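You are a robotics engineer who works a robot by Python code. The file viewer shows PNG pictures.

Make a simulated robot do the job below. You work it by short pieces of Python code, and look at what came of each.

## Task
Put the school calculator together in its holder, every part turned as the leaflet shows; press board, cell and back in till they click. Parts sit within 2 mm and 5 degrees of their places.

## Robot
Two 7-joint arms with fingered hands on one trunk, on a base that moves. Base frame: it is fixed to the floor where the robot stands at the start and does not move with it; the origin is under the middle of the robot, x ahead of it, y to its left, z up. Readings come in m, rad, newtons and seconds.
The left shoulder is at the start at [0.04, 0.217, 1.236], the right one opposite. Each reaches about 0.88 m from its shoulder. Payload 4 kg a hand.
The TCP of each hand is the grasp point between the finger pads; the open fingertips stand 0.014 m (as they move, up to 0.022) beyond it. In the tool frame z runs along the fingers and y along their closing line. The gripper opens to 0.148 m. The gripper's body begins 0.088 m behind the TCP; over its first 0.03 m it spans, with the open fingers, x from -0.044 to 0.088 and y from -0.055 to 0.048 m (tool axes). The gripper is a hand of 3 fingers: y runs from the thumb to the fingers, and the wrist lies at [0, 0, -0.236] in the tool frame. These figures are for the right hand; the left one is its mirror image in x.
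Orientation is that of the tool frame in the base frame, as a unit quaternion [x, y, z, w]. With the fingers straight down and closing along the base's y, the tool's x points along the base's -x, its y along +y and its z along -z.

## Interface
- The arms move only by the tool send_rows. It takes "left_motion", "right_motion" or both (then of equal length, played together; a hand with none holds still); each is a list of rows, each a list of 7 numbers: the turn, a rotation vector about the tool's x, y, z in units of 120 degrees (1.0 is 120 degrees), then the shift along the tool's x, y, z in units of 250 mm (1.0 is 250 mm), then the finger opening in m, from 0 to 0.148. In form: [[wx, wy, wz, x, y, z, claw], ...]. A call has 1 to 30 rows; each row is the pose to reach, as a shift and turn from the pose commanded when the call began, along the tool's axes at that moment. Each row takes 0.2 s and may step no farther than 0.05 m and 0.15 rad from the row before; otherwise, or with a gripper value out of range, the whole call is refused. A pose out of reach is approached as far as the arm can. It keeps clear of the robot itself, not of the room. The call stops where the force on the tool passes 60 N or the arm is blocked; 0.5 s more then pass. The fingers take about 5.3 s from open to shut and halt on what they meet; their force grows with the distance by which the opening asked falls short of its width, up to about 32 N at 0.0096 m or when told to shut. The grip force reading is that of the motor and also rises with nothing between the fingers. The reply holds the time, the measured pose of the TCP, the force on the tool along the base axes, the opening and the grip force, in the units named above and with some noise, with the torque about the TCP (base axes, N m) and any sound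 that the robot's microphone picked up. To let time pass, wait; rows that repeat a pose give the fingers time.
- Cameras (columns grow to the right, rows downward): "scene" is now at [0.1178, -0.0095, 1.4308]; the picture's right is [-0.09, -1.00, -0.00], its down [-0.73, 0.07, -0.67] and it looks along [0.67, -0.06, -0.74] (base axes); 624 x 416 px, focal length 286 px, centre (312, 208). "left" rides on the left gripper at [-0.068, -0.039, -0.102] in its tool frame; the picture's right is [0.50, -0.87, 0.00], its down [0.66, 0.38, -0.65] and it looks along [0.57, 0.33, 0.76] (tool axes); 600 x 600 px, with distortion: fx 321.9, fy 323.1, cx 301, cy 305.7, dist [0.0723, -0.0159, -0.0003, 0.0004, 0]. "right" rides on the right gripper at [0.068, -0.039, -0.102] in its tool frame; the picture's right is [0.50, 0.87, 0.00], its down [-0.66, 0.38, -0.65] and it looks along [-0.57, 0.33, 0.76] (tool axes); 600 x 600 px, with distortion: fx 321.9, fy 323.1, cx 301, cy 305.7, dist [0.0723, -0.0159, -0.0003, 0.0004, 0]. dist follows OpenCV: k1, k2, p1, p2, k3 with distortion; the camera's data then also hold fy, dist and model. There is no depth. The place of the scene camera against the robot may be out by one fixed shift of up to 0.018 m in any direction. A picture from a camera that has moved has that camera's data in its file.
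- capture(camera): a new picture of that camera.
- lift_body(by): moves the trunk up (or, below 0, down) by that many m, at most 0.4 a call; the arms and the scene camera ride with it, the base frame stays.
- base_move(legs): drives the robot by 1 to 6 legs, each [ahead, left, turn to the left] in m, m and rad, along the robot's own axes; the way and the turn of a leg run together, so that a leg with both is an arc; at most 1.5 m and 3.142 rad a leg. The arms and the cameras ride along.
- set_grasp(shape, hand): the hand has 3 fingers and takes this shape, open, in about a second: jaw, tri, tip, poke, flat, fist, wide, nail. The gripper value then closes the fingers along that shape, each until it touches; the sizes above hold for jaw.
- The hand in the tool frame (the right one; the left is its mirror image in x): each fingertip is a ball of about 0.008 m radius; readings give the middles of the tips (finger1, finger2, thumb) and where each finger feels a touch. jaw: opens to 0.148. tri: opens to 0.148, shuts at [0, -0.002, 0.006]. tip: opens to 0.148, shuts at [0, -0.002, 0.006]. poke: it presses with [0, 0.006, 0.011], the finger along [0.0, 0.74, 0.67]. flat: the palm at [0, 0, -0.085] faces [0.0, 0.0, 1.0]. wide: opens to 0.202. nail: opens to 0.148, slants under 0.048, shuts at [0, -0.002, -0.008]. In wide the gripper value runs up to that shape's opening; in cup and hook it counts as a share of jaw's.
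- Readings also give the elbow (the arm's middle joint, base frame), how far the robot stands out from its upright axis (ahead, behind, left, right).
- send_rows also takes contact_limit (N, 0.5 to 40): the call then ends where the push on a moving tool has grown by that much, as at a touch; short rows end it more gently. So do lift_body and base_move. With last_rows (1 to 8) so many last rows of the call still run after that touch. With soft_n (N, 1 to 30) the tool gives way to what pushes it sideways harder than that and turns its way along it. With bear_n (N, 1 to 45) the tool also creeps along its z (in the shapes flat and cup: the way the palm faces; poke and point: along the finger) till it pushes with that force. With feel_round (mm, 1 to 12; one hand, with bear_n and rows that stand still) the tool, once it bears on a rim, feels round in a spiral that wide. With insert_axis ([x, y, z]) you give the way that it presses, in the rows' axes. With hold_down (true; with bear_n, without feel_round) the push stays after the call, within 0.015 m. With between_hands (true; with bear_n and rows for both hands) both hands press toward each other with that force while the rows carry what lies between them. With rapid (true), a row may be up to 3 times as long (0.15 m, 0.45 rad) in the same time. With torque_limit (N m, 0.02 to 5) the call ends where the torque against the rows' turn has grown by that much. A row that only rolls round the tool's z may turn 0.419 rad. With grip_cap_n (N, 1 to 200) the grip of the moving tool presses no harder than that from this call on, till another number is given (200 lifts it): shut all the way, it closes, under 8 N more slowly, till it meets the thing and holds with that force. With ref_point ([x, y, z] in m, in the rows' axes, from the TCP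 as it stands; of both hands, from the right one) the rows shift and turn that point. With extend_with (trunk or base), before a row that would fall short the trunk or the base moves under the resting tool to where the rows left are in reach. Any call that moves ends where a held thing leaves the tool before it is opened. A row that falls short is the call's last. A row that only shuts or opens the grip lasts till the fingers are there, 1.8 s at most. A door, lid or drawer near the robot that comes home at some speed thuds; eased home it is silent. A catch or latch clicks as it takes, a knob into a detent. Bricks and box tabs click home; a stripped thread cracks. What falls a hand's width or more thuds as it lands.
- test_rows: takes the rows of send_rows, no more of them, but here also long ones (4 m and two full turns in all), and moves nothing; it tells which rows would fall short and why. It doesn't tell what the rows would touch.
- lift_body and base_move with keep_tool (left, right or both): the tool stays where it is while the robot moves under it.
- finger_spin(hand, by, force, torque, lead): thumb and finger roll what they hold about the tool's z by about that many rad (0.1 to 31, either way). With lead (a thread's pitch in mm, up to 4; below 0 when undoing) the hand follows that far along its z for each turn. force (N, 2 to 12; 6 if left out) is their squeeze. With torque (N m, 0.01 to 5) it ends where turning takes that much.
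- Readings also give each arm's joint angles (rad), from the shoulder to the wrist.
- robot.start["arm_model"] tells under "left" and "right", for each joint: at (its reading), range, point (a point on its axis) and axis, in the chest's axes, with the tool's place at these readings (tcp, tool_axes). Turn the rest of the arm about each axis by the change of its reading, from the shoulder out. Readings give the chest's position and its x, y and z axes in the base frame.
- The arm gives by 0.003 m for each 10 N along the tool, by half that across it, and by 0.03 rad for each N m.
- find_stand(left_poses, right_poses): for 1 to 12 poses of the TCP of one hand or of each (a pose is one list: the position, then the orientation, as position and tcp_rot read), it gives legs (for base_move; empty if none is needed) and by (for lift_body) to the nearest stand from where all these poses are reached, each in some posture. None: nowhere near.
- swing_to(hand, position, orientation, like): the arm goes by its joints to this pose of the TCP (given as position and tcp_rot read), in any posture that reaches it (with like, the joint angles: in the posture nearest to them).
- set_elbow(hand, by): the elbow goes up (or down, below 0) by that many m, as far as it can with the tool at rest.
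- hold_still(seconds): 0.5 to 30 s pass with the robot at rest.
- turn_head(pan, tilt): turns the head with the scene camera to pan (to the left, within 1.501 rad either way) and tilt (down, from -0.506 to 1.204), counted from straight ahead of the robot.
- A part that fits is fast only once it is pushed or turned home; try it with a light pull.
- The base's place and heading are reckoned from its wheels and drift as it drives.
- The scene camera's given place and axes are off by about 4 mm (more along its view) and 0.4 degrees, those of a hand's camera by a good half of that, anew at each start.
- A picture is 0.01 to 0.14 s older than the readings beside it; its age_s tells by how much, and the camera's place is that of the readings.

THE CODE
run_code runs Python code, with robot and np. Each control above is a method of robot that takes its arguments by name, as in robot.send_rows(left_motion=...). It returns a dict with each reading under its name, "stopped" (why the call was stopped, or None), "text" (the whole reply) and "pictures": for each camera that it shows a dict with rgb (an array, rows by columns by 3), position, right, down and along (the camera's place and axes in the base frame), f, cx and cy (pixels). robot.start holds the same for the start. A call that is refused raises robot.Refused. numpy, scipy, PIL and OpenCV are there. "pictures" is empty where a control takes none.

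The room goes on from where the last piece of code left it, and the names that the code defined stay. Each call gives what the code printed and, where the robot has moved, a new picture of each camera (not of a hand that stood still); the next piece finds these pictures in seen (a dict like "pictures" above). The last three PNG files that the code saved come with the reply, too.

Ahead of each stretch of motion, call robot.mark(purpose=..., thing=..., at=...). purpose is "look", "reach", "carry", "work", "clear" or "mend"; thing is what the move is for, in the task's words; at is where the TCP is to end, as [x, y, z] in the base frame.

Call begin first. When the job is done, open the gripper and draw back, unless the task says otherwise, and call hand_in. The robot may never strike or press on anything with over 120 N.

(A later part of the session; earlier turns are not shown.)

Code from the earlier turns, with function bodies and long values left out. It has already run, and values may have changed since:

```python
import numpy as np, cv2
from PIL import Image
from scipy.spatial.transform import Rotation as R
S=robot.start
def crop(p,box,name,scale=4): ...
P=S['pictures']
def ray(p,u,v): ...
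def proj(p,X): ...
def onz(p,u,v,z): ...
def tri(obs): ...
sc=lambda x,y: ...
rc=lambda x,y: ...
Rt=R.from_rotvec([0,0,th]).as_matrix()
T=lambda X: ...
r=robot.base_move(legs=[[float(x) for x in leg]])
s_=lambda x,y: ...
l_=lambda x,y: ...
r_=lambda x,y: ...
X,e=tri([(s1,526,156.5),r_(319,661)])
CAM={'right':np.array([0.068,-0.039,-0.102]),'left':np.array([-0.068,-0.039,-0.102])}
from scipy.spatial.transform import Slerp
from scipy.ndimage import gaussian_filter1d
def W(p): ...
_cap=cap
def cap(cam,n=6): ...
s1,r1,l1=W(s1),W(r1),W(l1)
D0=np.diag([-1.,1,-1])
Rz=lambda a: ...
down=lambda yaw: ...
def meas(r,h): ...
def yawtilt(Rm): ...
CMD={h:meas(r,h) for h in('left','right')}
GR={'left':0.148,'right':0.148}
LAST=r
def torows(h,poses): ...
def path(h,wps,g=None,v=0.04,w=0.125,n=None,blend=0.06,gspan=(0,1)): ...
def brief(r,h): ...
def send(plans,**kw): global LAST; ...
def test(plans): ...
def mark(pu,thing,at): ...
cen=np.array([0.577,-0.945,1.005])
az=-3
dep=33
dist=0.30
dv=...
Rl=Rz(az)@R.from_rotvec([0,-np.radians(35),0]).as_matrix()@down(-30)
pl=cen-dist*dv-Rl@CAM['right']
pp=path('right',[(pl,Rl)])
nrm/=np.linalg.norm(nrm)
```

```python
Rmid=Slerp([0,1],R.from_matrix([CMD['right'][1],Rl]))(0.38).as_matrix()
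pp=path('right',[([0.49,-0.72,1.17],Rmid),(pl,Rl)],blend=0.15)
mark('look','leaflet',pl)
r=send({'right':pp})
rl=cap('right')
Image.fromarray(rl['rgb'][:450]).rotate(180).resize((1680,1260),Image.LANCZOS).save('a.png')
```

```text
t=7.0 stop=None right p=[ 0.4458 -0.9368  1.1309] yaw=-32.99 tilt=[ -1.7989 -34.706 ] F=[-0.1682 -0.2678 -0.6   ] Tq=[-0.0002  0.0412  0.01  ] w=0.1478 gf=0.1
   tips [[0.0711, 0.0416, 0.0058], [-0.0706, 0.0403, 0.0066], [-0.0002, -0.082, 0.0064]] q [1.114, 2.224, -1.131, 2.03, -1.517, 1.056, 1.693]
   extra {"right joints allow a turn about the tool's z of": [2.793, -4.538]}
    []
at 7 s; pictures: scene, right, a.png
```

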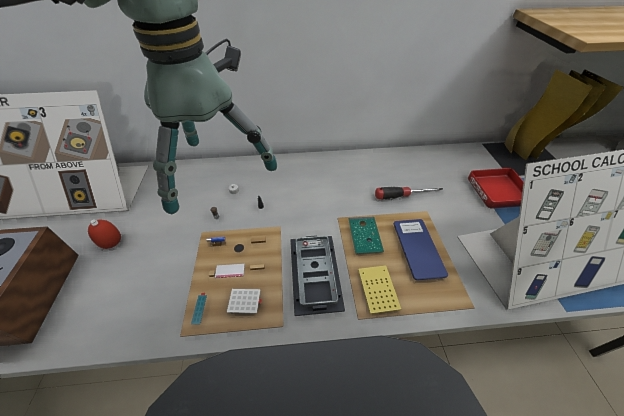

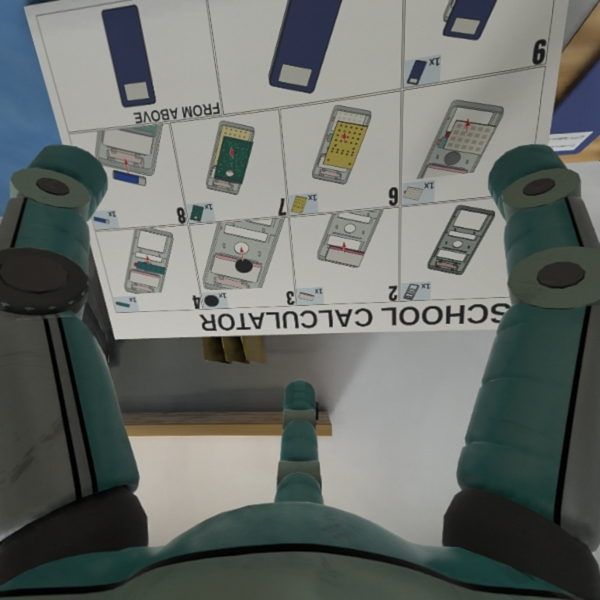

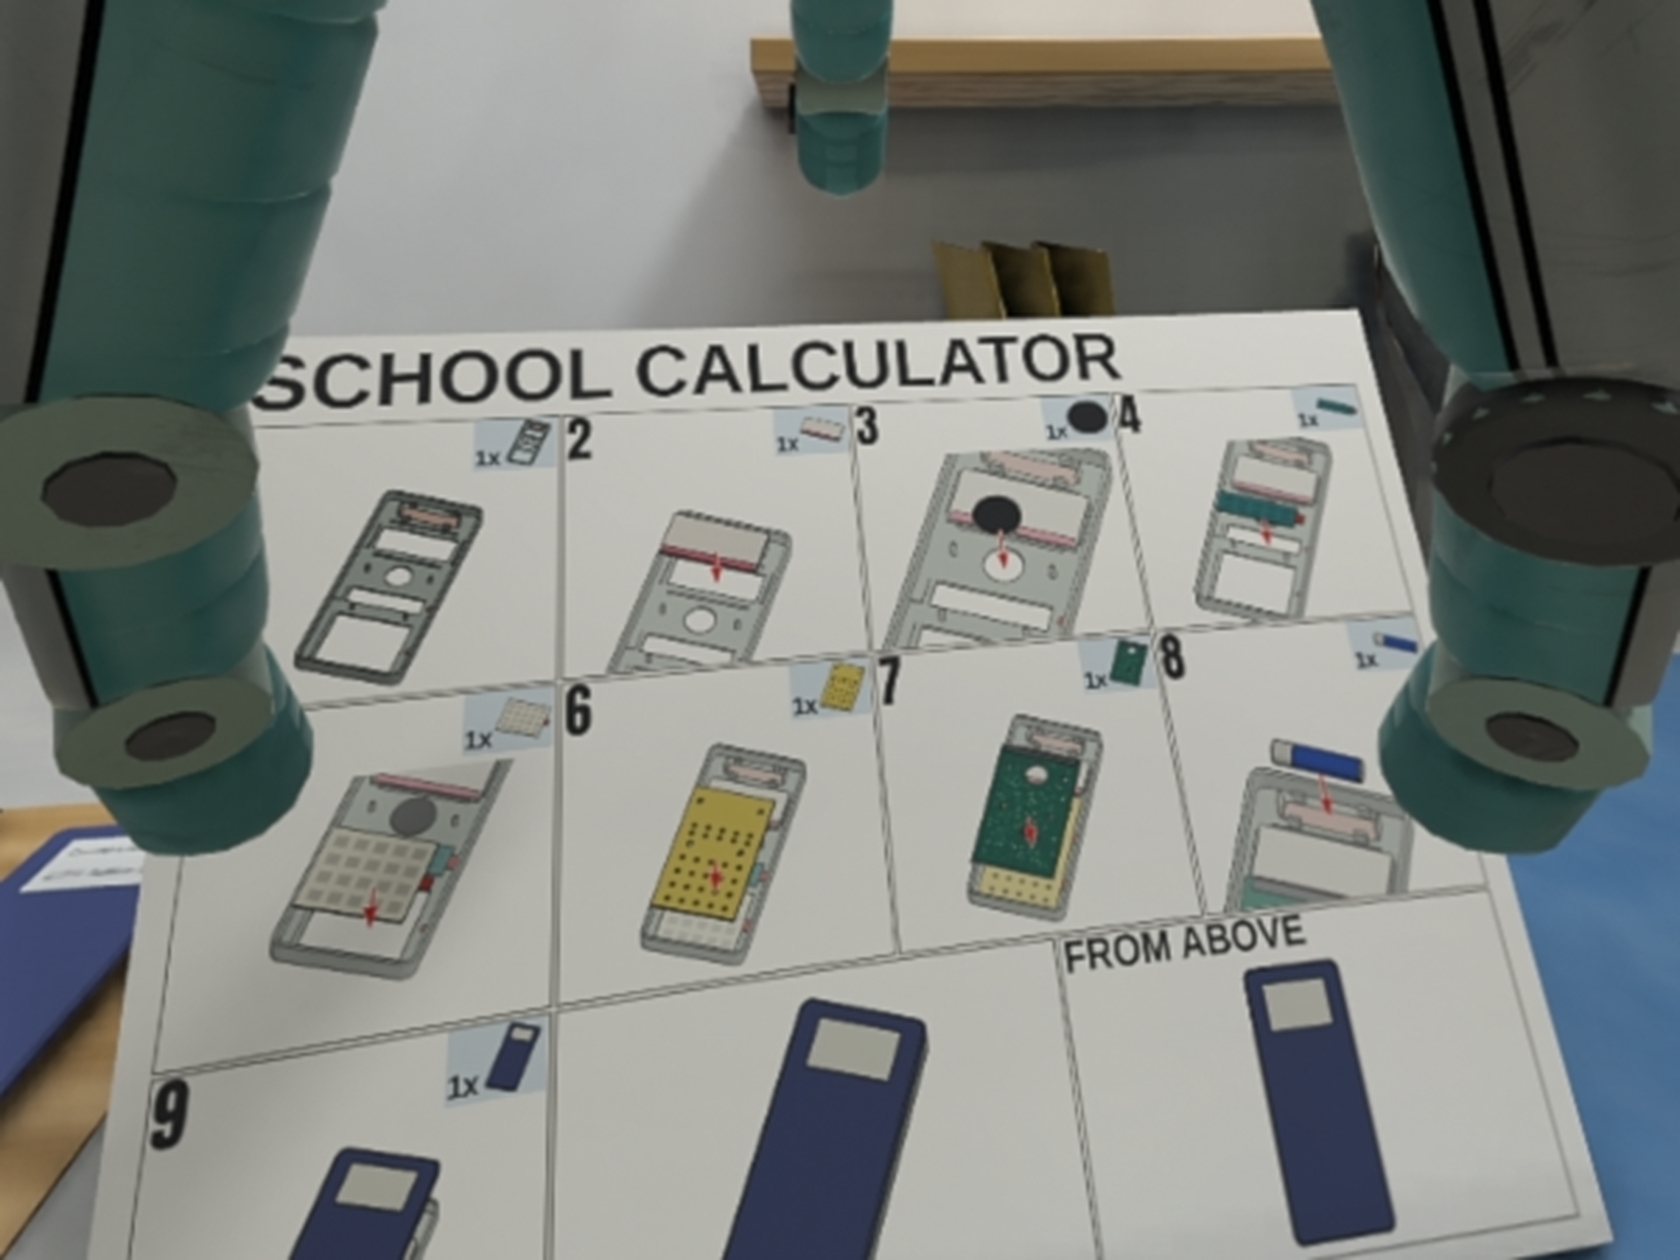

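```python
rl=cap('right',10)
im=Image.fromarray(rl['rgb'][:450]).rotate(180)
def cr(b,n,s): 
    b=[int(x/2.8) for x in b]; c=im.crop(b); c.resize((c.width*s,c.height*s),Image.BICUBIC).save(n)
cr((560,380,1430,690),'a.png',5); cr((240,650,900,1000),'b.png',7); cr((900,610,1490,940),'c.png',7)
```

```text
at 7 s; pictures: a.png, b.png, c.png
```

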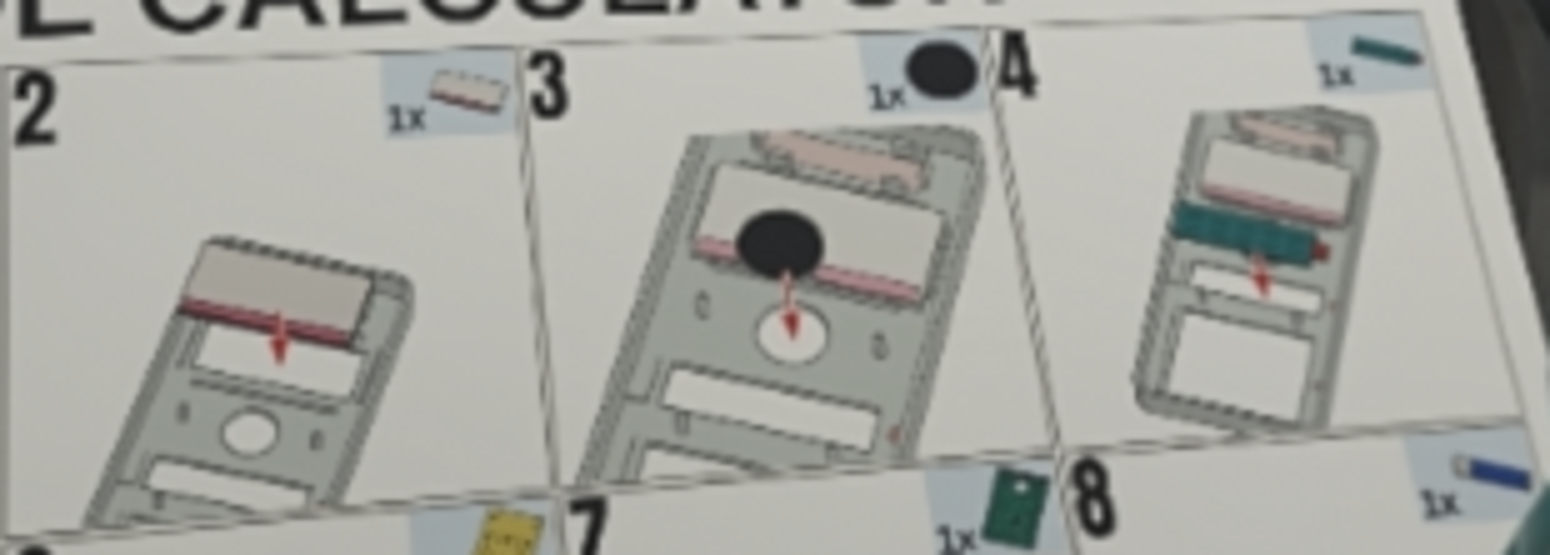

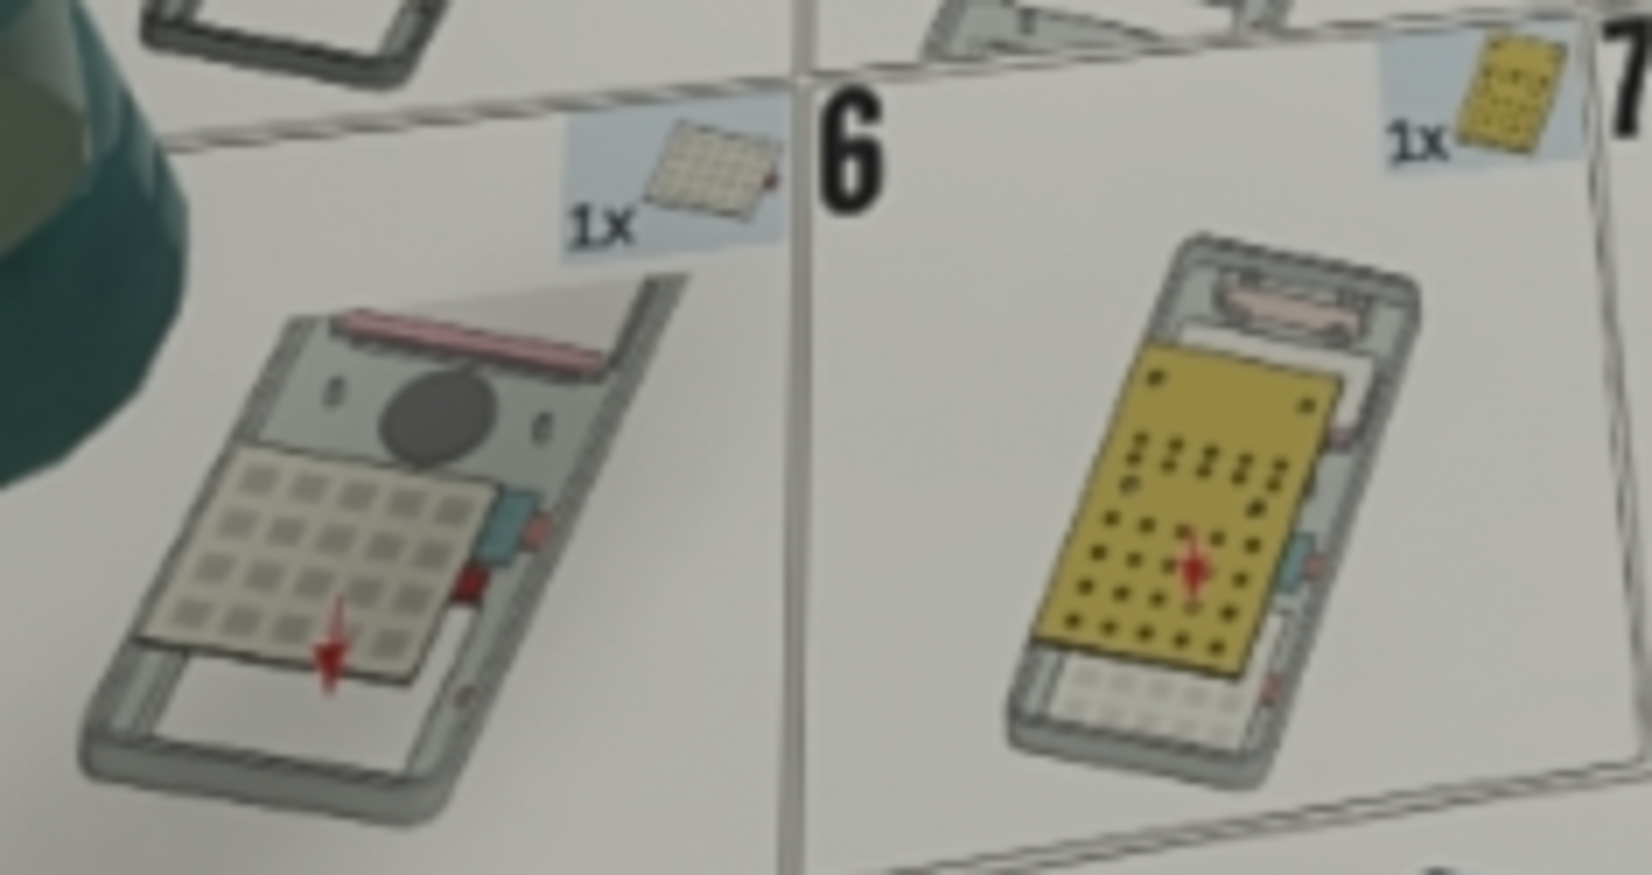

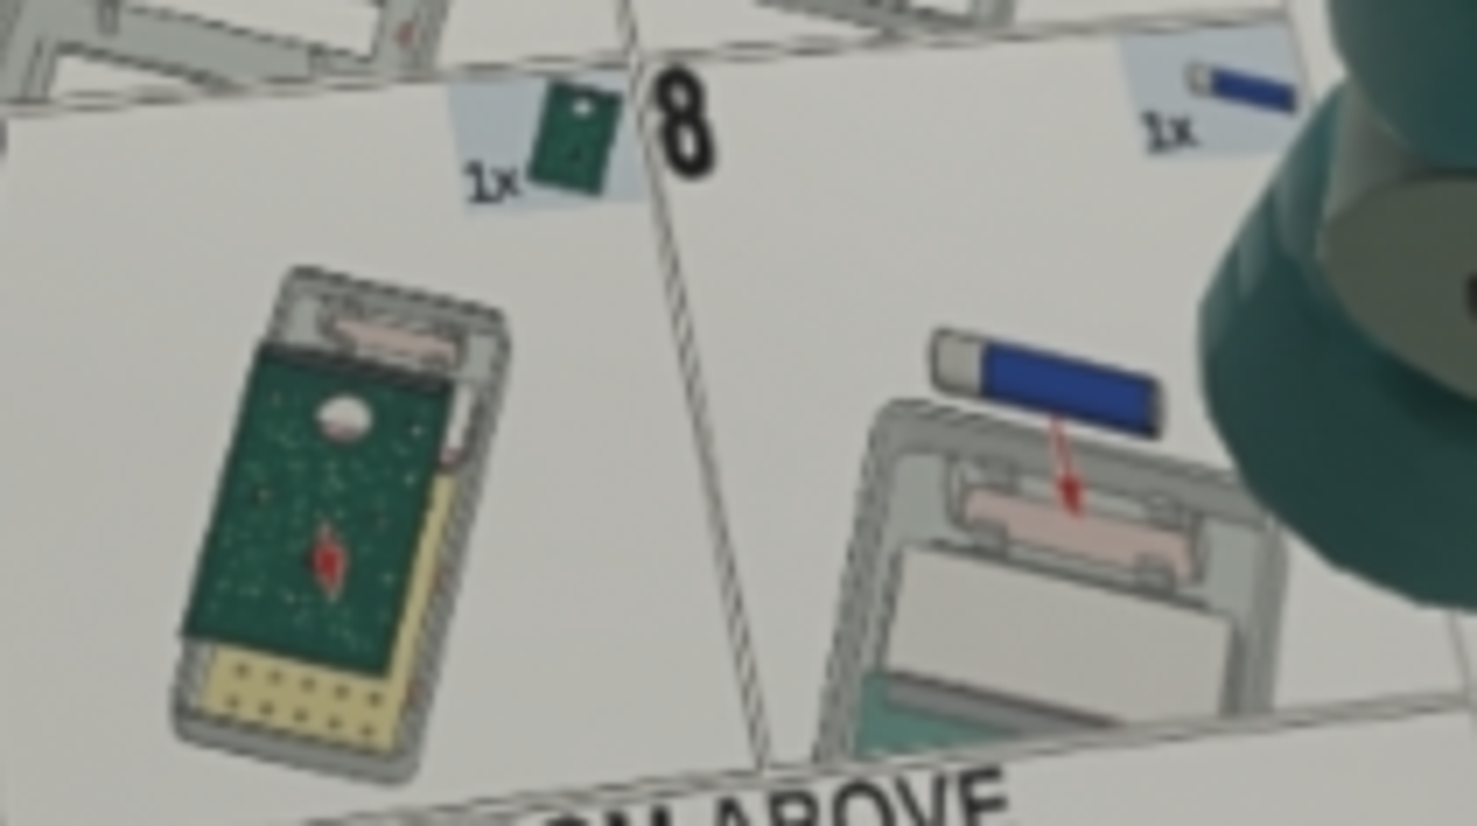

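```python
s_=lambda x,y:(s1,170+x/5-.5,190+y/5-.5)
l_=lambda x,y:(l1,120+x/3.6-.5,y/3.6-.5)
r_=lambda x,y:(r1,x/3-.5,y/3-.5)
r0=W(P['right']); s0=W(P['scene'])
rc=lambda x,y:(r0,70+x/3.5-.5,190+y/3.5-.5)
for n,o in [('Rnl',[rc(597,149),r_(1482,395)]),('Rfl',[rc(525,567),r_(1066,875)]),('Hfr',[rc(582,507),r_(1169,816)]),('Lfr',[rc(792,596),r_(1288,953)]),
 ('Lfl',[rc(1108,655),l_(14,153)]),('Lnl',[rc(1347,332),l_(541,879)]),('Lnr',[rc(942,237),l_(1017,620)]),('Hnl',[rc(875,259),l_(1071,527)]),('Hnr',[rc(646,205),l_(1428,322)]),
 ('red1',[rc(664,308),l_(1353,208)]),('red2',[rc(649,377),l_(1329,25)]),
 ('disp fr',[rc(995,510),l_(578,316)]),('disp fl',[rc(1104,533),l_(405,437)]),('wk fr',[rc(977,407),l_(808,490)]),('wk fl',[rc(1086,441),l_(632,573)]),('wk nl',[rc(1142,369),l_(692,713)]),('wk nr',[rc(1029,328),l_(853,641)]),('pad',[rc(990,566),l_(441,177)]),('tealtab',[rc(1197,454),l_(482,666)]),
 ('mat nr',[rc(362,125),r_(1303,289)]),('mat fl',[rc(513,353),r_(1245,620)]),('brd nr',[rc(354,385),r_(1064,621)]),('brd nl',[rc(499,410),r_(1178,691)]),('label',[rc(217,435),r_(894,647)])]:
    X,e=tri(o); print(n,X,np.round(e[0],4))
def ortho(p,z,ur,vr,res=0.0002,name=None,grid=0.01,gain=1.0):
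    us=np.arange(ur[1],ur[0],-res); vs=np.arange(vr[1],vr[0],-res)
    U,V=np.meshgrid(us,vs,indexing='ij')
    px=proj(p,np.stack([U.ravel(),V.ravel(),np.full(U.size,z)],1)).astype(np.float32)
    im=cv2.remap(p.get('rgbf',p['rgb'].astype(np.float32)),px[:,0].reshape(U.shape),px[:,1].reshape(U.shape),cv2.INTER_CUBIC)
    im=np.clip(im*gain,0,255).astype(np.uint8)
    if name:
        o=im.copy()
        if grid:
            for u in np.arange(np.ceil(ur[0]/grid)*grid,ur[1],grid):
                y=int(round((ur[1]-u)/res)); cv2.putText(o,f'{u*1000:.0f}',(0,y+4),0,.4,(255,255,0),1)
                for v in np.arange(np.ceil(vr[0]/grid)*grid,vr[1],grid):
                    x=int(round((vr[1]-v)/res)); cv2.drawMarker(o,(x,y),(255,0,255),0,5)
            for v in np.arange(np.ceil(vr[0]/grid)*grid,vr[1],grid):
                x=int(round((vr[1]-v)/res)); cv2.putText(o,f'{-v*1000:.0f}',(x-12,10),0,.4,(255,255,0),1)
        Image.fromarray(o).save(name)
    return im
_=ortho(l1,0.868,(0.49,0.76),(-0.44,-0.09),0.00025,'a.png')
```

```text
Rnl [ 0.492  -0.4467  0.8487] 0.0002
Rfl [ 0.7631 -0.4439  0.8463] 0.0004
Hfr [ 0.7031 -0.421   0.8486] 0.0009
Lfr [ 0.7477 -0.2918  0.8444] 0.0009
Lfl [ 0.7457 -0.0939  0.8459] 0.0023
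Lnl [ 0.489  -0.0967  0.8488] 0.0001
Lnr [ 0.4902 -0.2968  0.8522] 0.001
Hnl [ 0.5093 -0.3211  0.8517] 0.0011
Hnr [ 0.5099 -0.4237  0.8538] 0.0014
red1 [ 0.5524 -0.4059  0.8642] 0.0009
red2 [ 0.5933 -0.4053  0.8644] 0.0014
disp fr [ 0.6397 -0.2115  0.8545] 0.0017
disp fl [ 0.641  -0.1476  0.8528] 0.0016
wk fr [ 0.5672 -0.2515  0.8647] 0.0014
wk fl [ 0.5742 -0.1912  0.8628] 0.0012
wk nl [ 0.5242 -0.1866  0.8648] 0.0006
wk nr [ 0.5175 -0.2458  0.8639] 0.0009
pad [ 0.6845 -0.1954  0.8519] 0.0013
tealtab [ 0.5729 -0.1286  0.8548] 0.0003
mat nr [ 0.5009 -0.536   0.8605] 0.0009
mat fl [ 0.6008 -0.4671  0.858 ] 0.0006
brd nr [ 0.6405 -0.5365  0.858 ] 0.001
brd nl [ 0.6418 -0.4693  0.8549] 0.0005
label [ 0.6876 -0.597   0.8611] 0.0014
at 7 s; pictures: a.png
```

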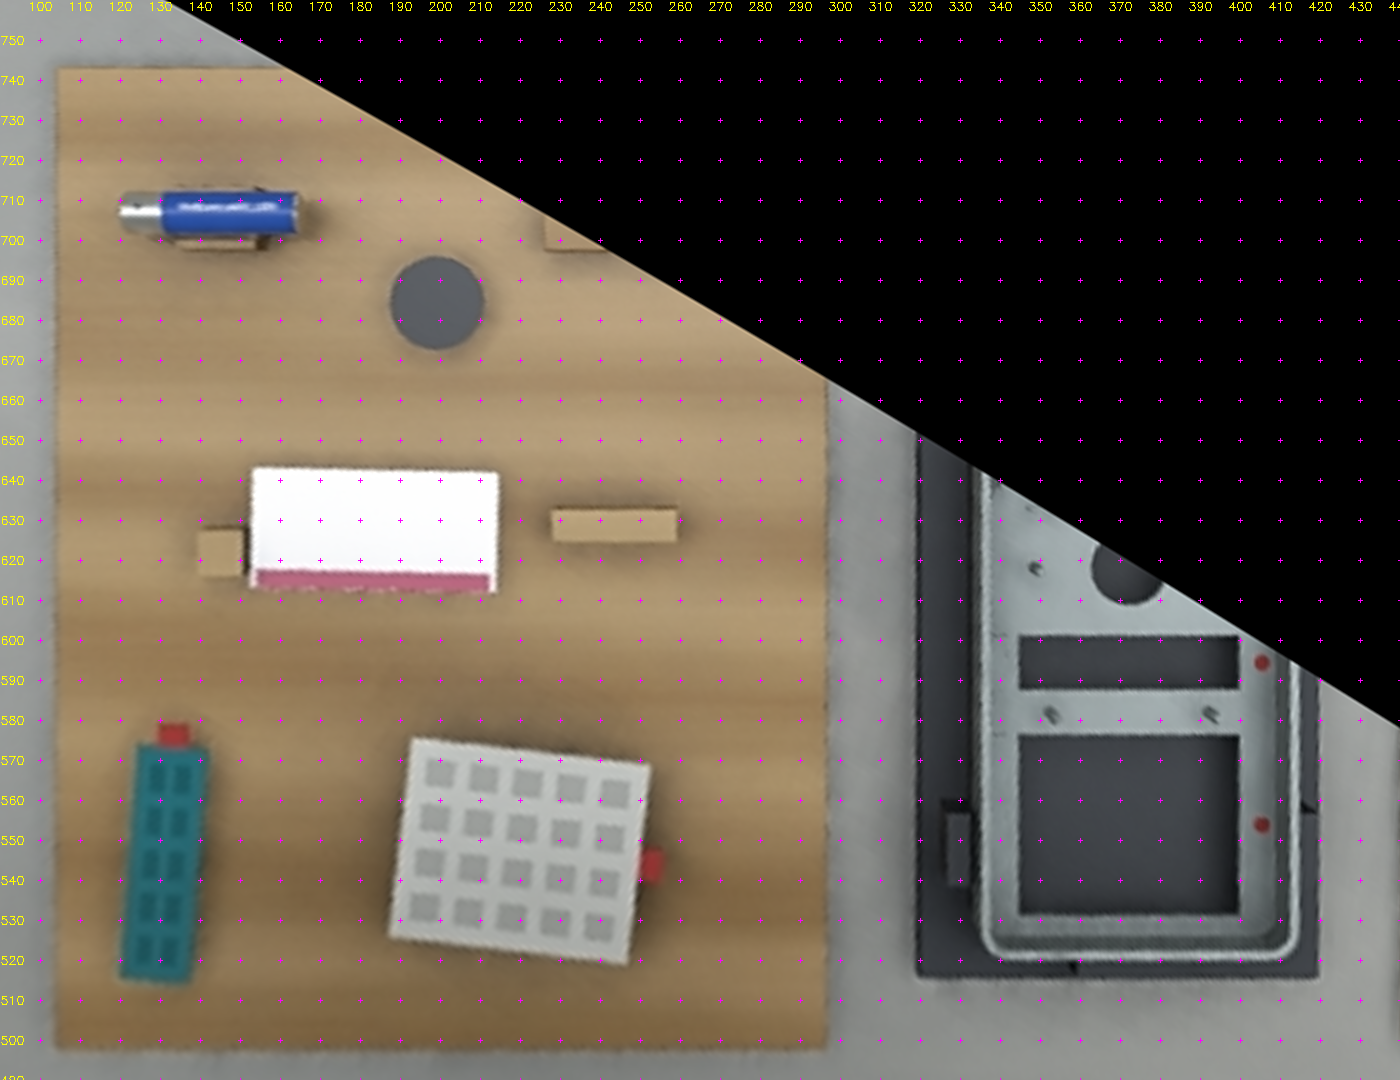

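```python
tp=[0.626,-0.180,0.965]
mark('reach','display',tp)
r=robot.set_grasp(shape='nail',hand='left'); brief(r,'left')
CMD['left']=meas(r,'left')
pp=path('left',[(tp,down(89))],g=0.046,n=18)
test({'left':pp})
r=send({'left':pp})
l2=cap('left'); l2['r']=r
crop(l2,(0,0,600,600),'a.png',2.3)
```

```text
t=7.9 stop=None left p=[ 0.6115 -0.2223  1.1684] yaw=-0.03 tilt=[0.1411 0.2138] F=[1.0875 0.6614 0.3   ] Tq=[-0.0097  0.0024  0.01  ] w=0.1479 gf=0.0
   tips [[-0.0716, 0.0421, 0.0064], [0.0708, 0.0415, 0.006], [0.0, -0.082, 0.0052]] q [1.995, 0.536, -1.593, 1.848, -1.847, 2.035, -0.927]
   extra {}
    []
every row is in reach
left fingertips at the last pose, as now bent (base frame): [[0.594, 0.034, 0.96], [0.625, -0.105, 0.961], [0.73, -0.009, 0.961]]
t=12.7 stop=None left p=[ 0.6253 -0.1791  0.9671] yaw=88.65 tilt=[0.0909 0.0697] F=[0.1208 0.0735 0.2   ] Tq=[-0.0095 -0.0389 -0.02  ] w=0.0474 gf=0.2
   tips [[-0.0271, 0.0155, -0.0075], [0.0268, 0.0145, -0.0079], [0.0004, -0.0313, -0.0086]] q [1.485, 0.663, -1.559, 1.962, -2.258, 1.895, 0.67]
   extra {"left joints allow a turn about the tool's z of": [3.84, -2.793]}
    []
at 13 s; pictures: scene, left, a.png
```

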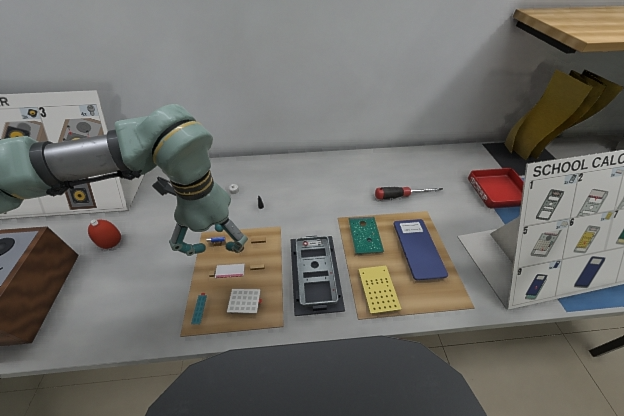

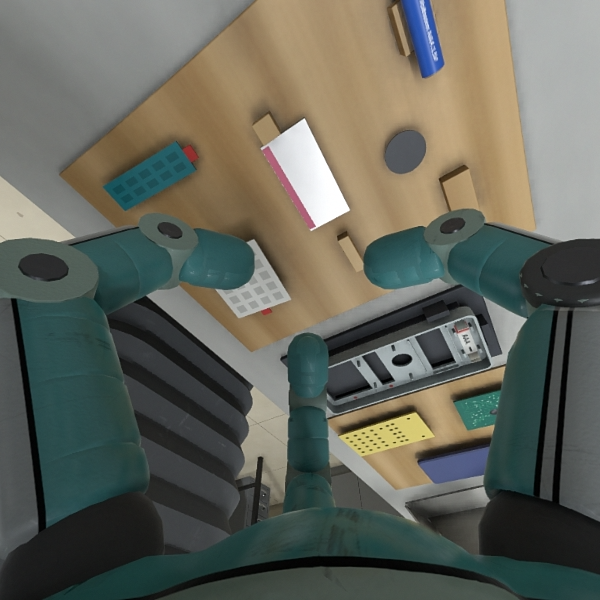

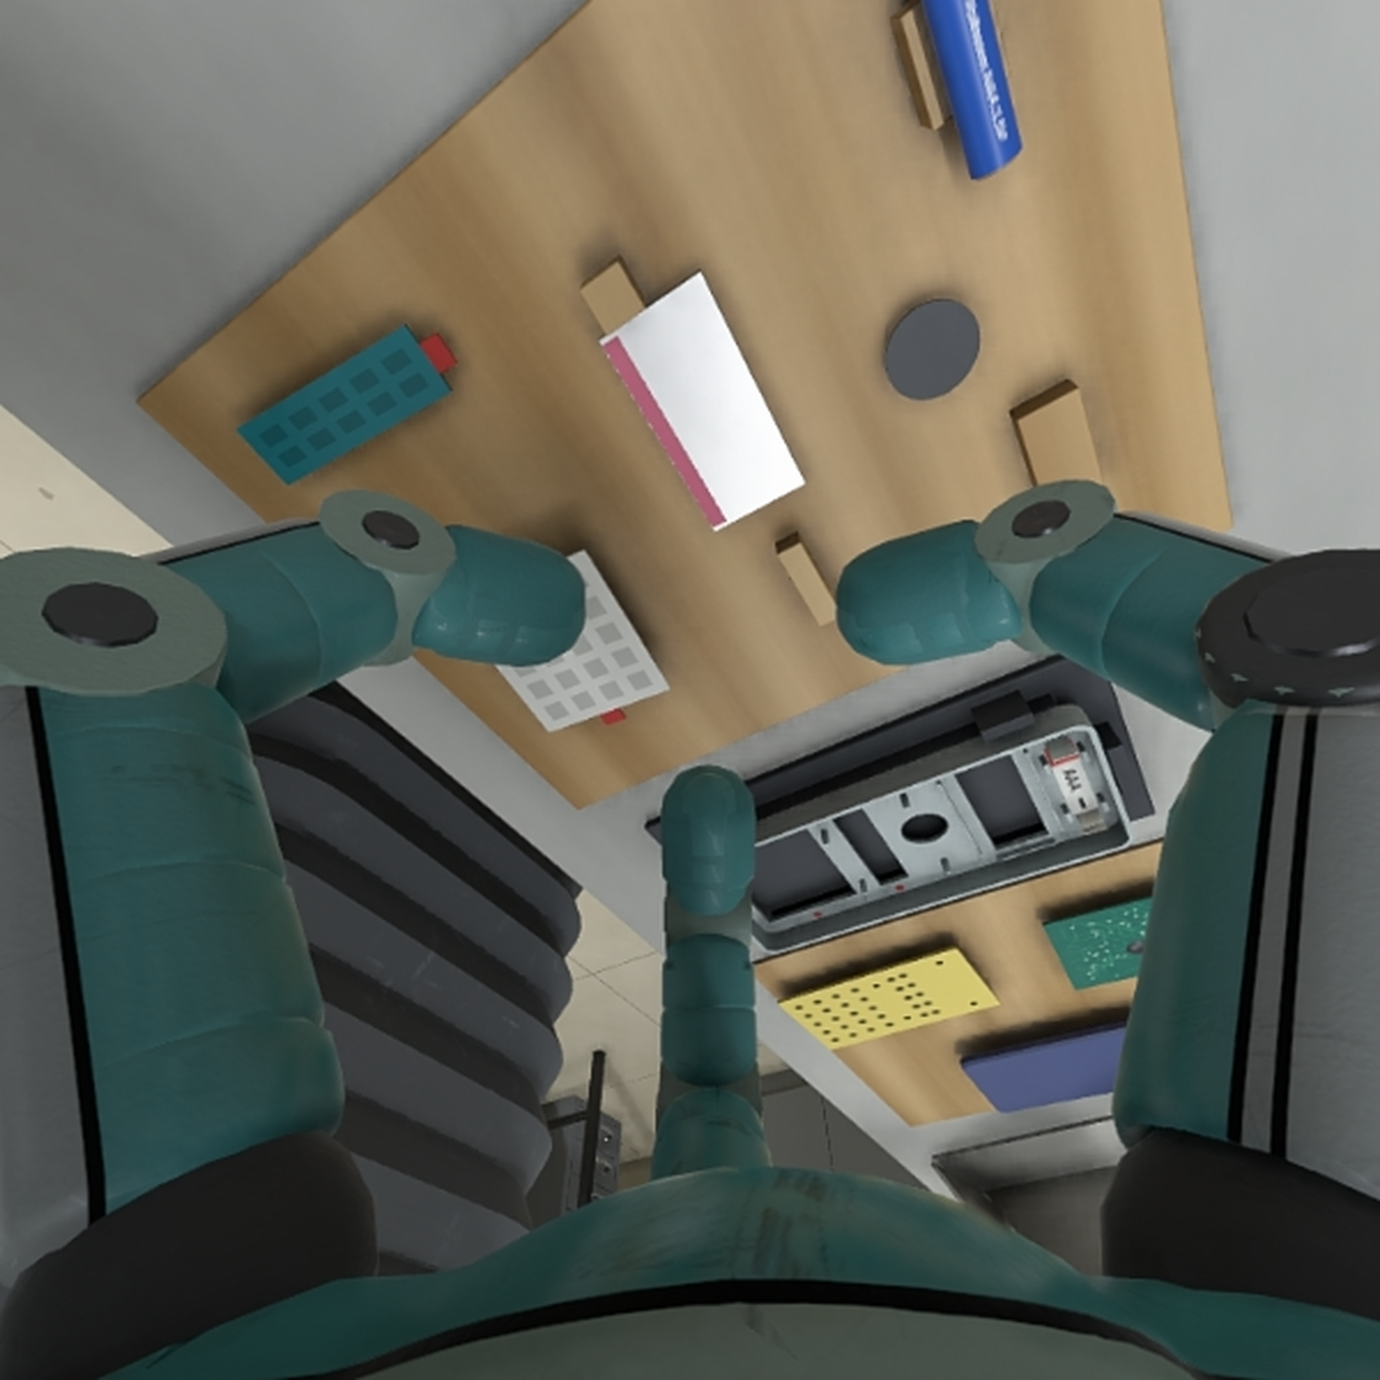

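```python
l2_=lambda x,y:(l2,x/2.3-.5,y/2.3-.5)
for n,o in [('Lnl',[l2_(137,402),l_(541,879)]),('Lnr',[l2_(580,811),l_(1017,620)]),('Hnl',[l2_(645,826),l_(1071,527)]),
 ('red1',[l2_(818,915),l_(1353,208)]),('red2',[l2_(900,888),l_(1329,25)]),
 ('disp fr',[l2_(805,483),l_(578,316)]),('disp fl',[l2_(700,271),l_(405,437)]),('disp nl',[l2_(599,342),l_(463,532)]),('disp nr',[l2_(717,532),l_(629,423)]),
 ('wk fr',[l2_(669,689),l_(808,490)]),('wk fl',[l2_(584,549),l_(632,573)]),('wk nr',[l2_(550,732),l_(853,641)]),('pad',[l2_(932,350),l_(441,177)]),('tealtab',[l2_(438,353),l_(482,666)]),
 ('teal nl',[l2_(238,429),l_(550,823)]),('teal nr',[l2_(289,486),l_(587,805)]),('blk',[l2_(582,292),l_(428,544)])]:
    X,e=tri(o); print(n,X,np.round(e[0],4))
print(l2['position'],meas(r,'left')[0]+meas(r,'left')[1]@CAM['left'])
crop(l2,(300,280,510,430),'a.png',7)
crop(l2,(230,90,490,300),'b.png',6)
s2=cap('scene'); crop(s2,(160,190,350,320),'c.png',8)
```

```text
Lnl [ 0.488  -0.096   0.8457] 0.0004
Lnr [ 0.4918 -0.2982  0.8521] 0.0013
Hnl [ 0.5105 -0.3224  0.8512] 0.0009
red1 [ 0.5539 -0.407   0.8639] 0.0013
red2 [ 0.595  -0.407   0.8636] 0.0014
disp fr [ 0.642  -0.213   0.8532] 0.0018
disp fl [ 0.6433 -0.1491  0.8526] 0.0017
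disp nl [ 0.6121 -0.1488  0.8524] 0.0013
disp nr [ 0.6115 -0.2125  0.854 ] 0.0016
wk fr [ 0.5682 -0.253   0.8626] 0.001
wk fl [ 0.5753 -0.1924  0.8614] 0.0011
wk nr [ 0.5185 -0.247   0.863 ] 0.001
pad [ 0.6866 -0.1969  0.8552] 0.0018
tealtab [ 0.5734 -0.1286  0.8524] 0.001
teal nl [ 0.5092 -0.1149  0.8506] 0.0004
teal nr [ 0.5101 -0.1331  0.8548] 0.0006
blk [ 0.6154 -0.137   0.8538] 0.0015
[ 0.6663 -0.1127  1.069 ] [ 0.666  -0.1122  1.0692]
at 13 s; pictures: a.png, b.png, c.png
```

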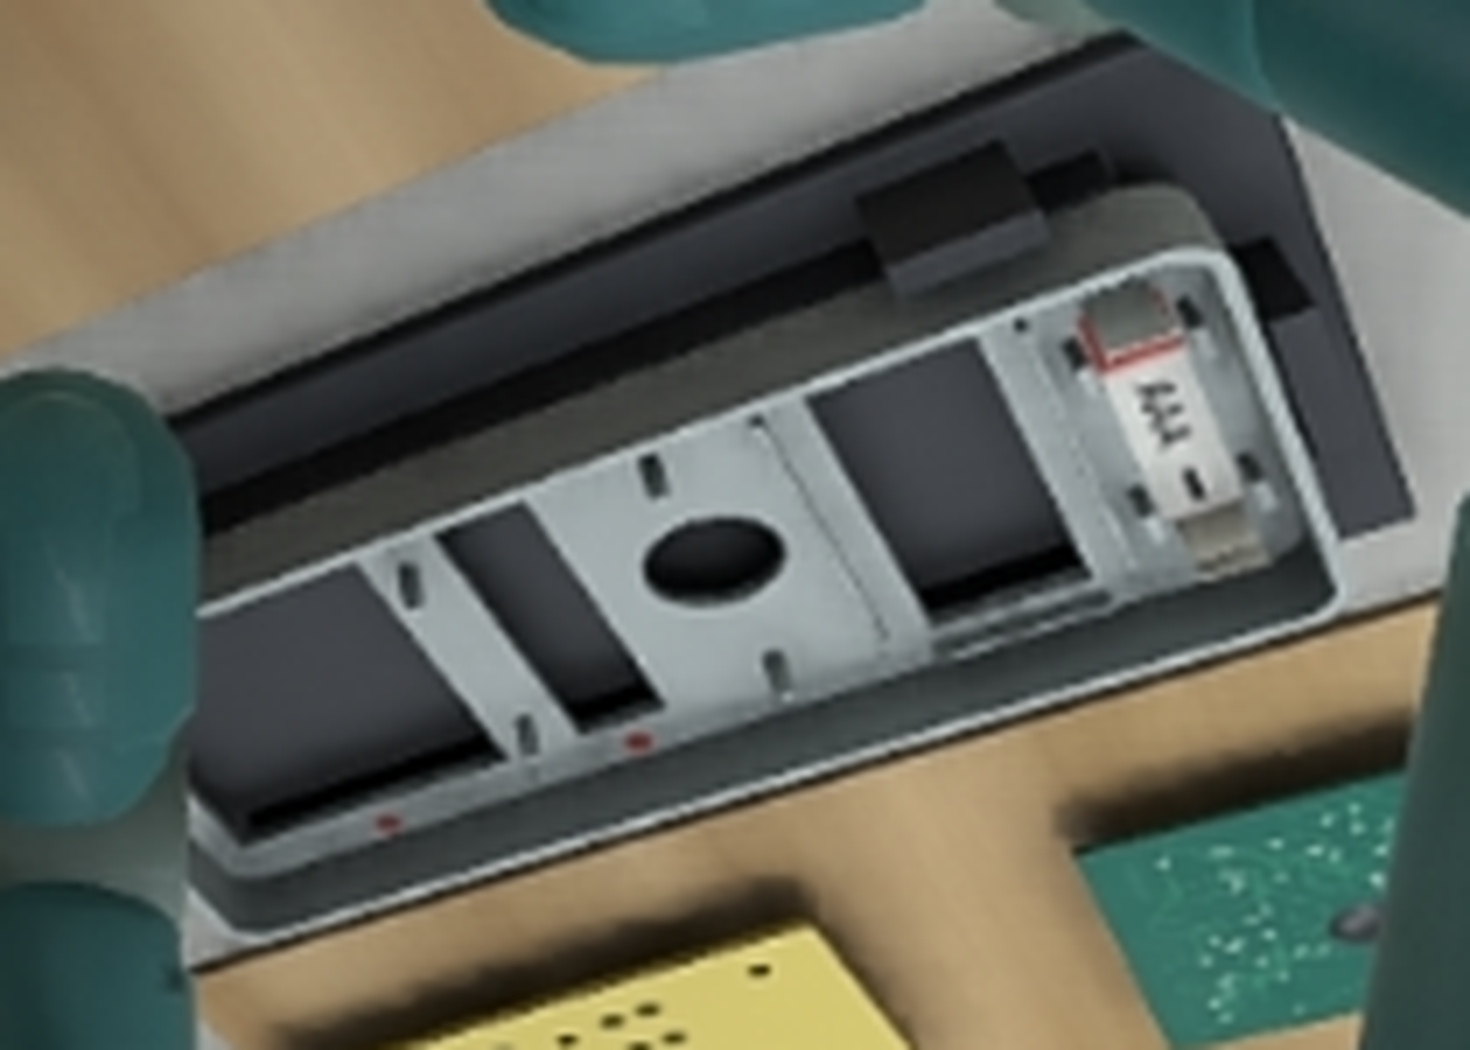

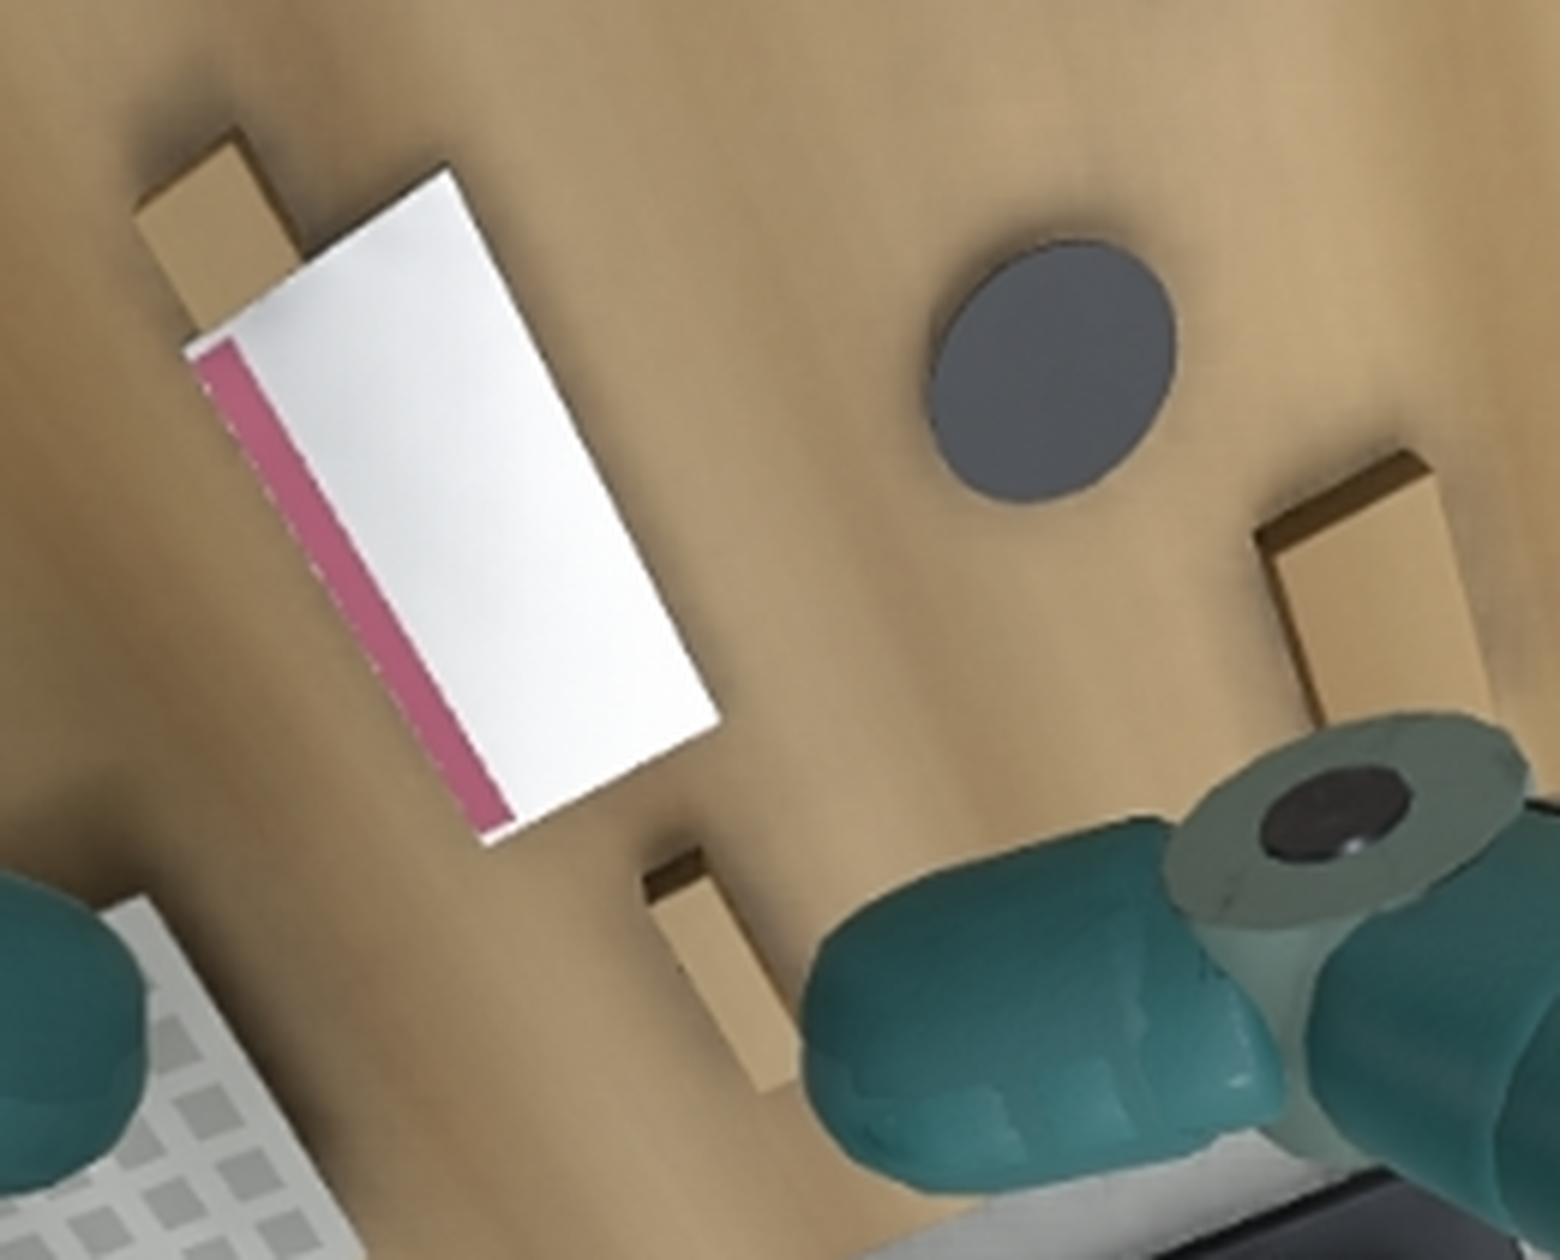

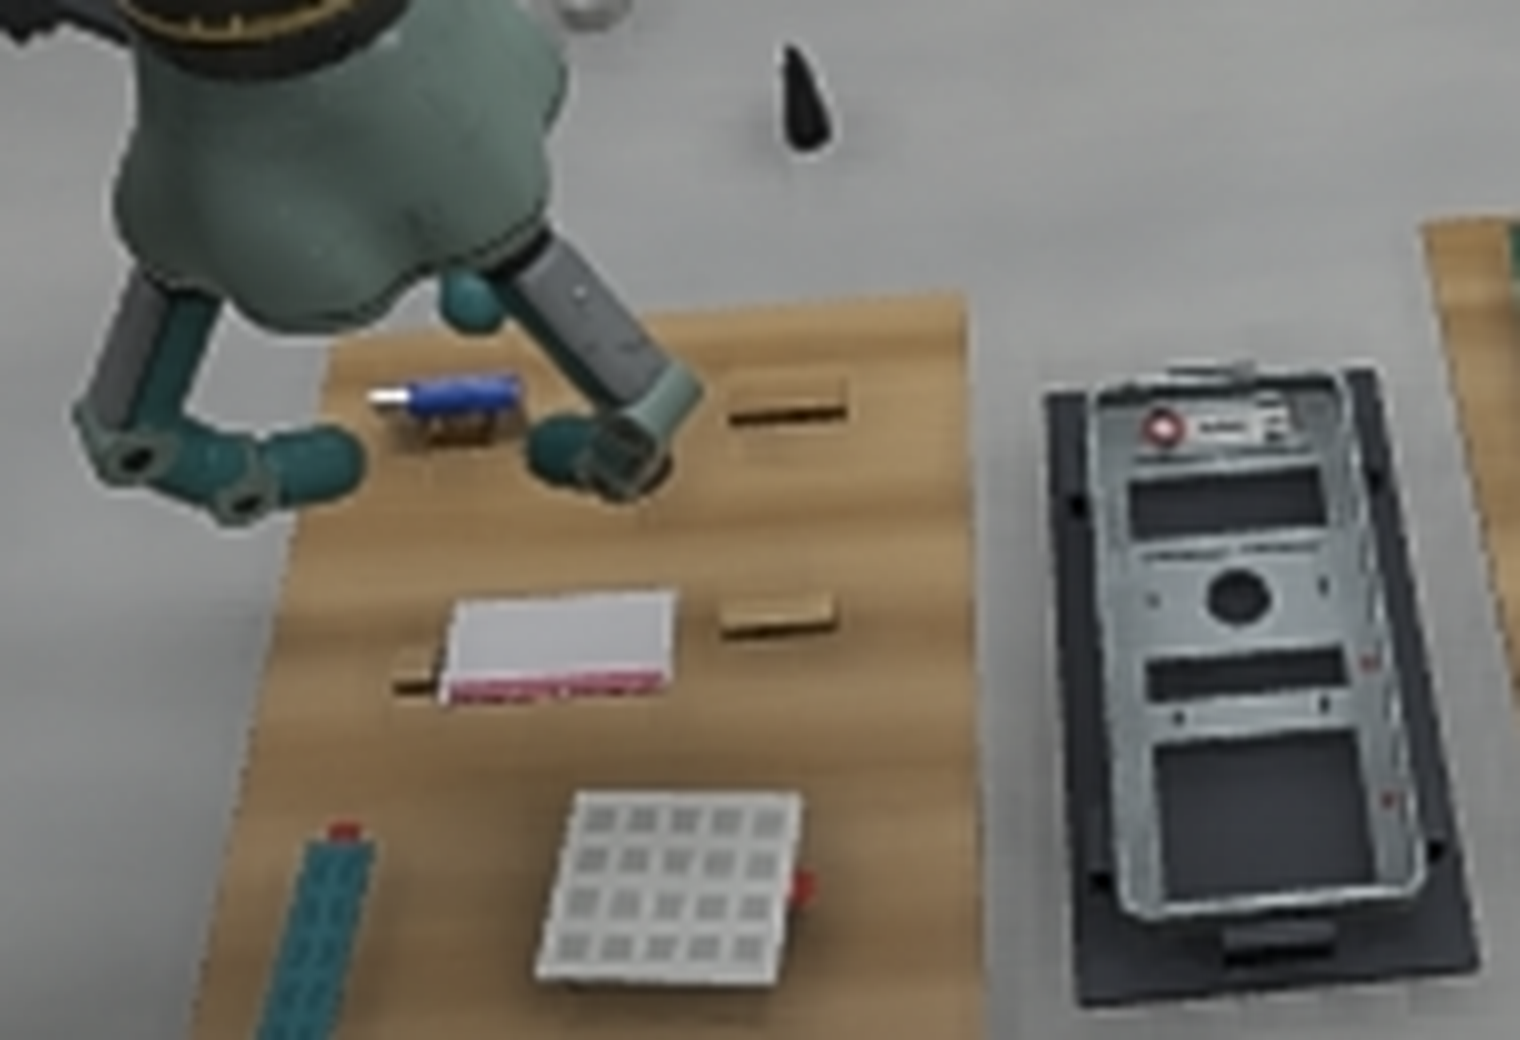

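```python
from scipy.optimize import least_squares
from scipy.ndimage import map_coordinates
rl2=cap('right',1)
for a,b in((s1,s2),(rl,rl2)): print([a[k]-b[k] for k in('position','right','along')])
CAL={'left':np.zeros(6),'right':np.zeros(6),'scene':np.zeros(6)}
def cal(p,c=None,e=None):
    c=CAL[p['cam']] if c is None else c
    if e is not None: c=c+e
    M=np.stack([p['right'],p['down'],p['along']],1); q=dict(p)
    q['position']=p['position']+M@c[:3]; q['right'],q['down'],q['along']=(M@R.from_rotvec(c[3:]).as_matrix()).T
    return q
for p in(l1,l2):p['cam']='left'
for p in(r0,r1):p['cam']='right'
for p in(s1,s2):p['cam']='scene'
def cap(cam,n=6):
    p=W(_cap(cam,n)); p['cam']=cam; p['r']={k:v for k,v in LAST.items() if k!='pictures'}; return p
# shapes: rect [u,v,z,yaw,hu,hv]; circle [u,v,z,r]; sides f,l,n,r
def pts(m,side,t):
    t=np.asarray(t,float)
    if len(m)==4: return np.stack([m[0]+m[3]*np.cos(t),m[1]+m[3]*np.sin(t),m[2]+0*t],1)
    a,b={'f':(1+0*t,t),'n':(-1+0*t,t),'l':(t,1+0*t),'r':(t,-1+0*t)}[side]
    c,s=np.cos(m[3]),np.sin(m[3]); a=a*m[4]; b=b*m[5]
    return np.stack([m[0]+c*a-s*b,m[1]+s*a+c*b,m[2]+0*t],1)
def detect(p,m,side,t,rng=3.0,thr=8):
    x=proj(p,pts(m,side,t)); tg=proj(p,pts(m,side,t+1e-3))-x; tg/=np.linalg.norm(tg,axis=1)[:,None]; nr=np.stack([-tg[:,1],tg[:,0]],1)
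    s=np.arange(-rng-2,rng+2.01,.125); out=[]; H,Wd=p['rgb'].shape[:2]; img=p.get('rgbf',p['rgb'].astype(np.float32))
    for i in range(len(t)):
        if not(6<x[i,0]<Wd-7 and 6<x[i,1]<H-7): continue
        q=(x[i]+s[None,:,None]*nr[i]+np.array([-1,0,1])[:,None,None]*tg[i]).astype(np.float32)
        pr=cv2.remap(img,q[...,0],q[...,1],cv2.INTER_CUBIC).mean(0)
        g=np.linalg.norm(gaussian_filter1d(pr,5,axis=0,order=1),axis=1)*8; g=g[16:-16]
        k=np.argmax(g)
        if k in(0,len(g)-1) or g[k]<thr: continue
        dk=.5*(g[k-1]-g[k+1])/(g[k-1]-2*g[k]+g[k+1])
        out.append((t[i],*(x[i]+(s[16+k]+dk*.125)*nr[i]),*nr[i]))
    return np.array(out).reshape(-1,5)
def sample(m,sp):
    if isinstance(sp,str): sp=(sp,-.85,.85) if sp!='c' else ('c',0,2*np.pi*.95)
    return sp[0],np.linspace(sp[1],sp[2],20 if sp[0]=='c' else 14)
def draw(p,models,name,box=(0,0,600,600),scale=2.5,extra=None):
    im=np.array(Image.fromarray(p['rgb']).crop(box).resize((int((box[2]-box[0])*scale),int((box[3]-box[1])*scale)),Image.BICUBIC))
    L=[]
    for m in models:
        L+= [pts(m,'c',np.linspace(0,6.28,30))] if len(m)==4 else [pts(m,s,np.linspace(-1,1,15)) for s in 'flnr']
    if extra is not None: L.append(np.array(extra))
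    for X in L:
        for x in (proj(p,X)+.5-box[:2])*scale-.5:
            if abs(x).max()<5000: cv2.circle(im,(int(round(x[0])),int(round(x[1]))),1,(255,0,255),-1)
    Image.fromarray(im).save(name)
M={'Lmat':[0.618,-0.196,0.849,0,0.128,0.101],'disp':[0.627,-0.181,0.853,-0.018,0.015,0.032],'teal':[0.539,-0.1265,0.854,-0.08,0.030,0.009],'white':[0.5465,-0.2195,0.8625,-0.115,0.025,0.030],'pad':[0.6866,-0.1969,0.855,0.012],
 'wwin':[0.554,-0.373,0.864,0,0.0228,0.028],'twin':[0.595,-0.373,0.864,0,0.007,0.028],'dwin':[0.654,-0.373,0.864,0,0.011,0.029],'pwin':[0.619,-0.373,0.864,0.0097],'red1':[0.554,-0.407,0.864,0.002],'red2':[0.595,-0.407,0.864,0.002]}
M={k:np.array(v) for k,v in M.items()}
draw(l1,M.values(),'a.png',(100,0,550,260),3.5); draw(l2,M.values(),'b.png',(40,0,560,430),3)
```

```text
[array([0.0015, 0.0016, 0.    ]), array([ 0.0001, -0.    ,  0.0012]), array([-0.0007, -0.0008, -0.0006])]
[array([-0.0001,  0.    ,  0.0001]), array([ 0.0003, -0.    , -0.0001]), array([ 0.    , -0.0003,  0.0001])]
at 13 s; pictures: a.png, b.png
```

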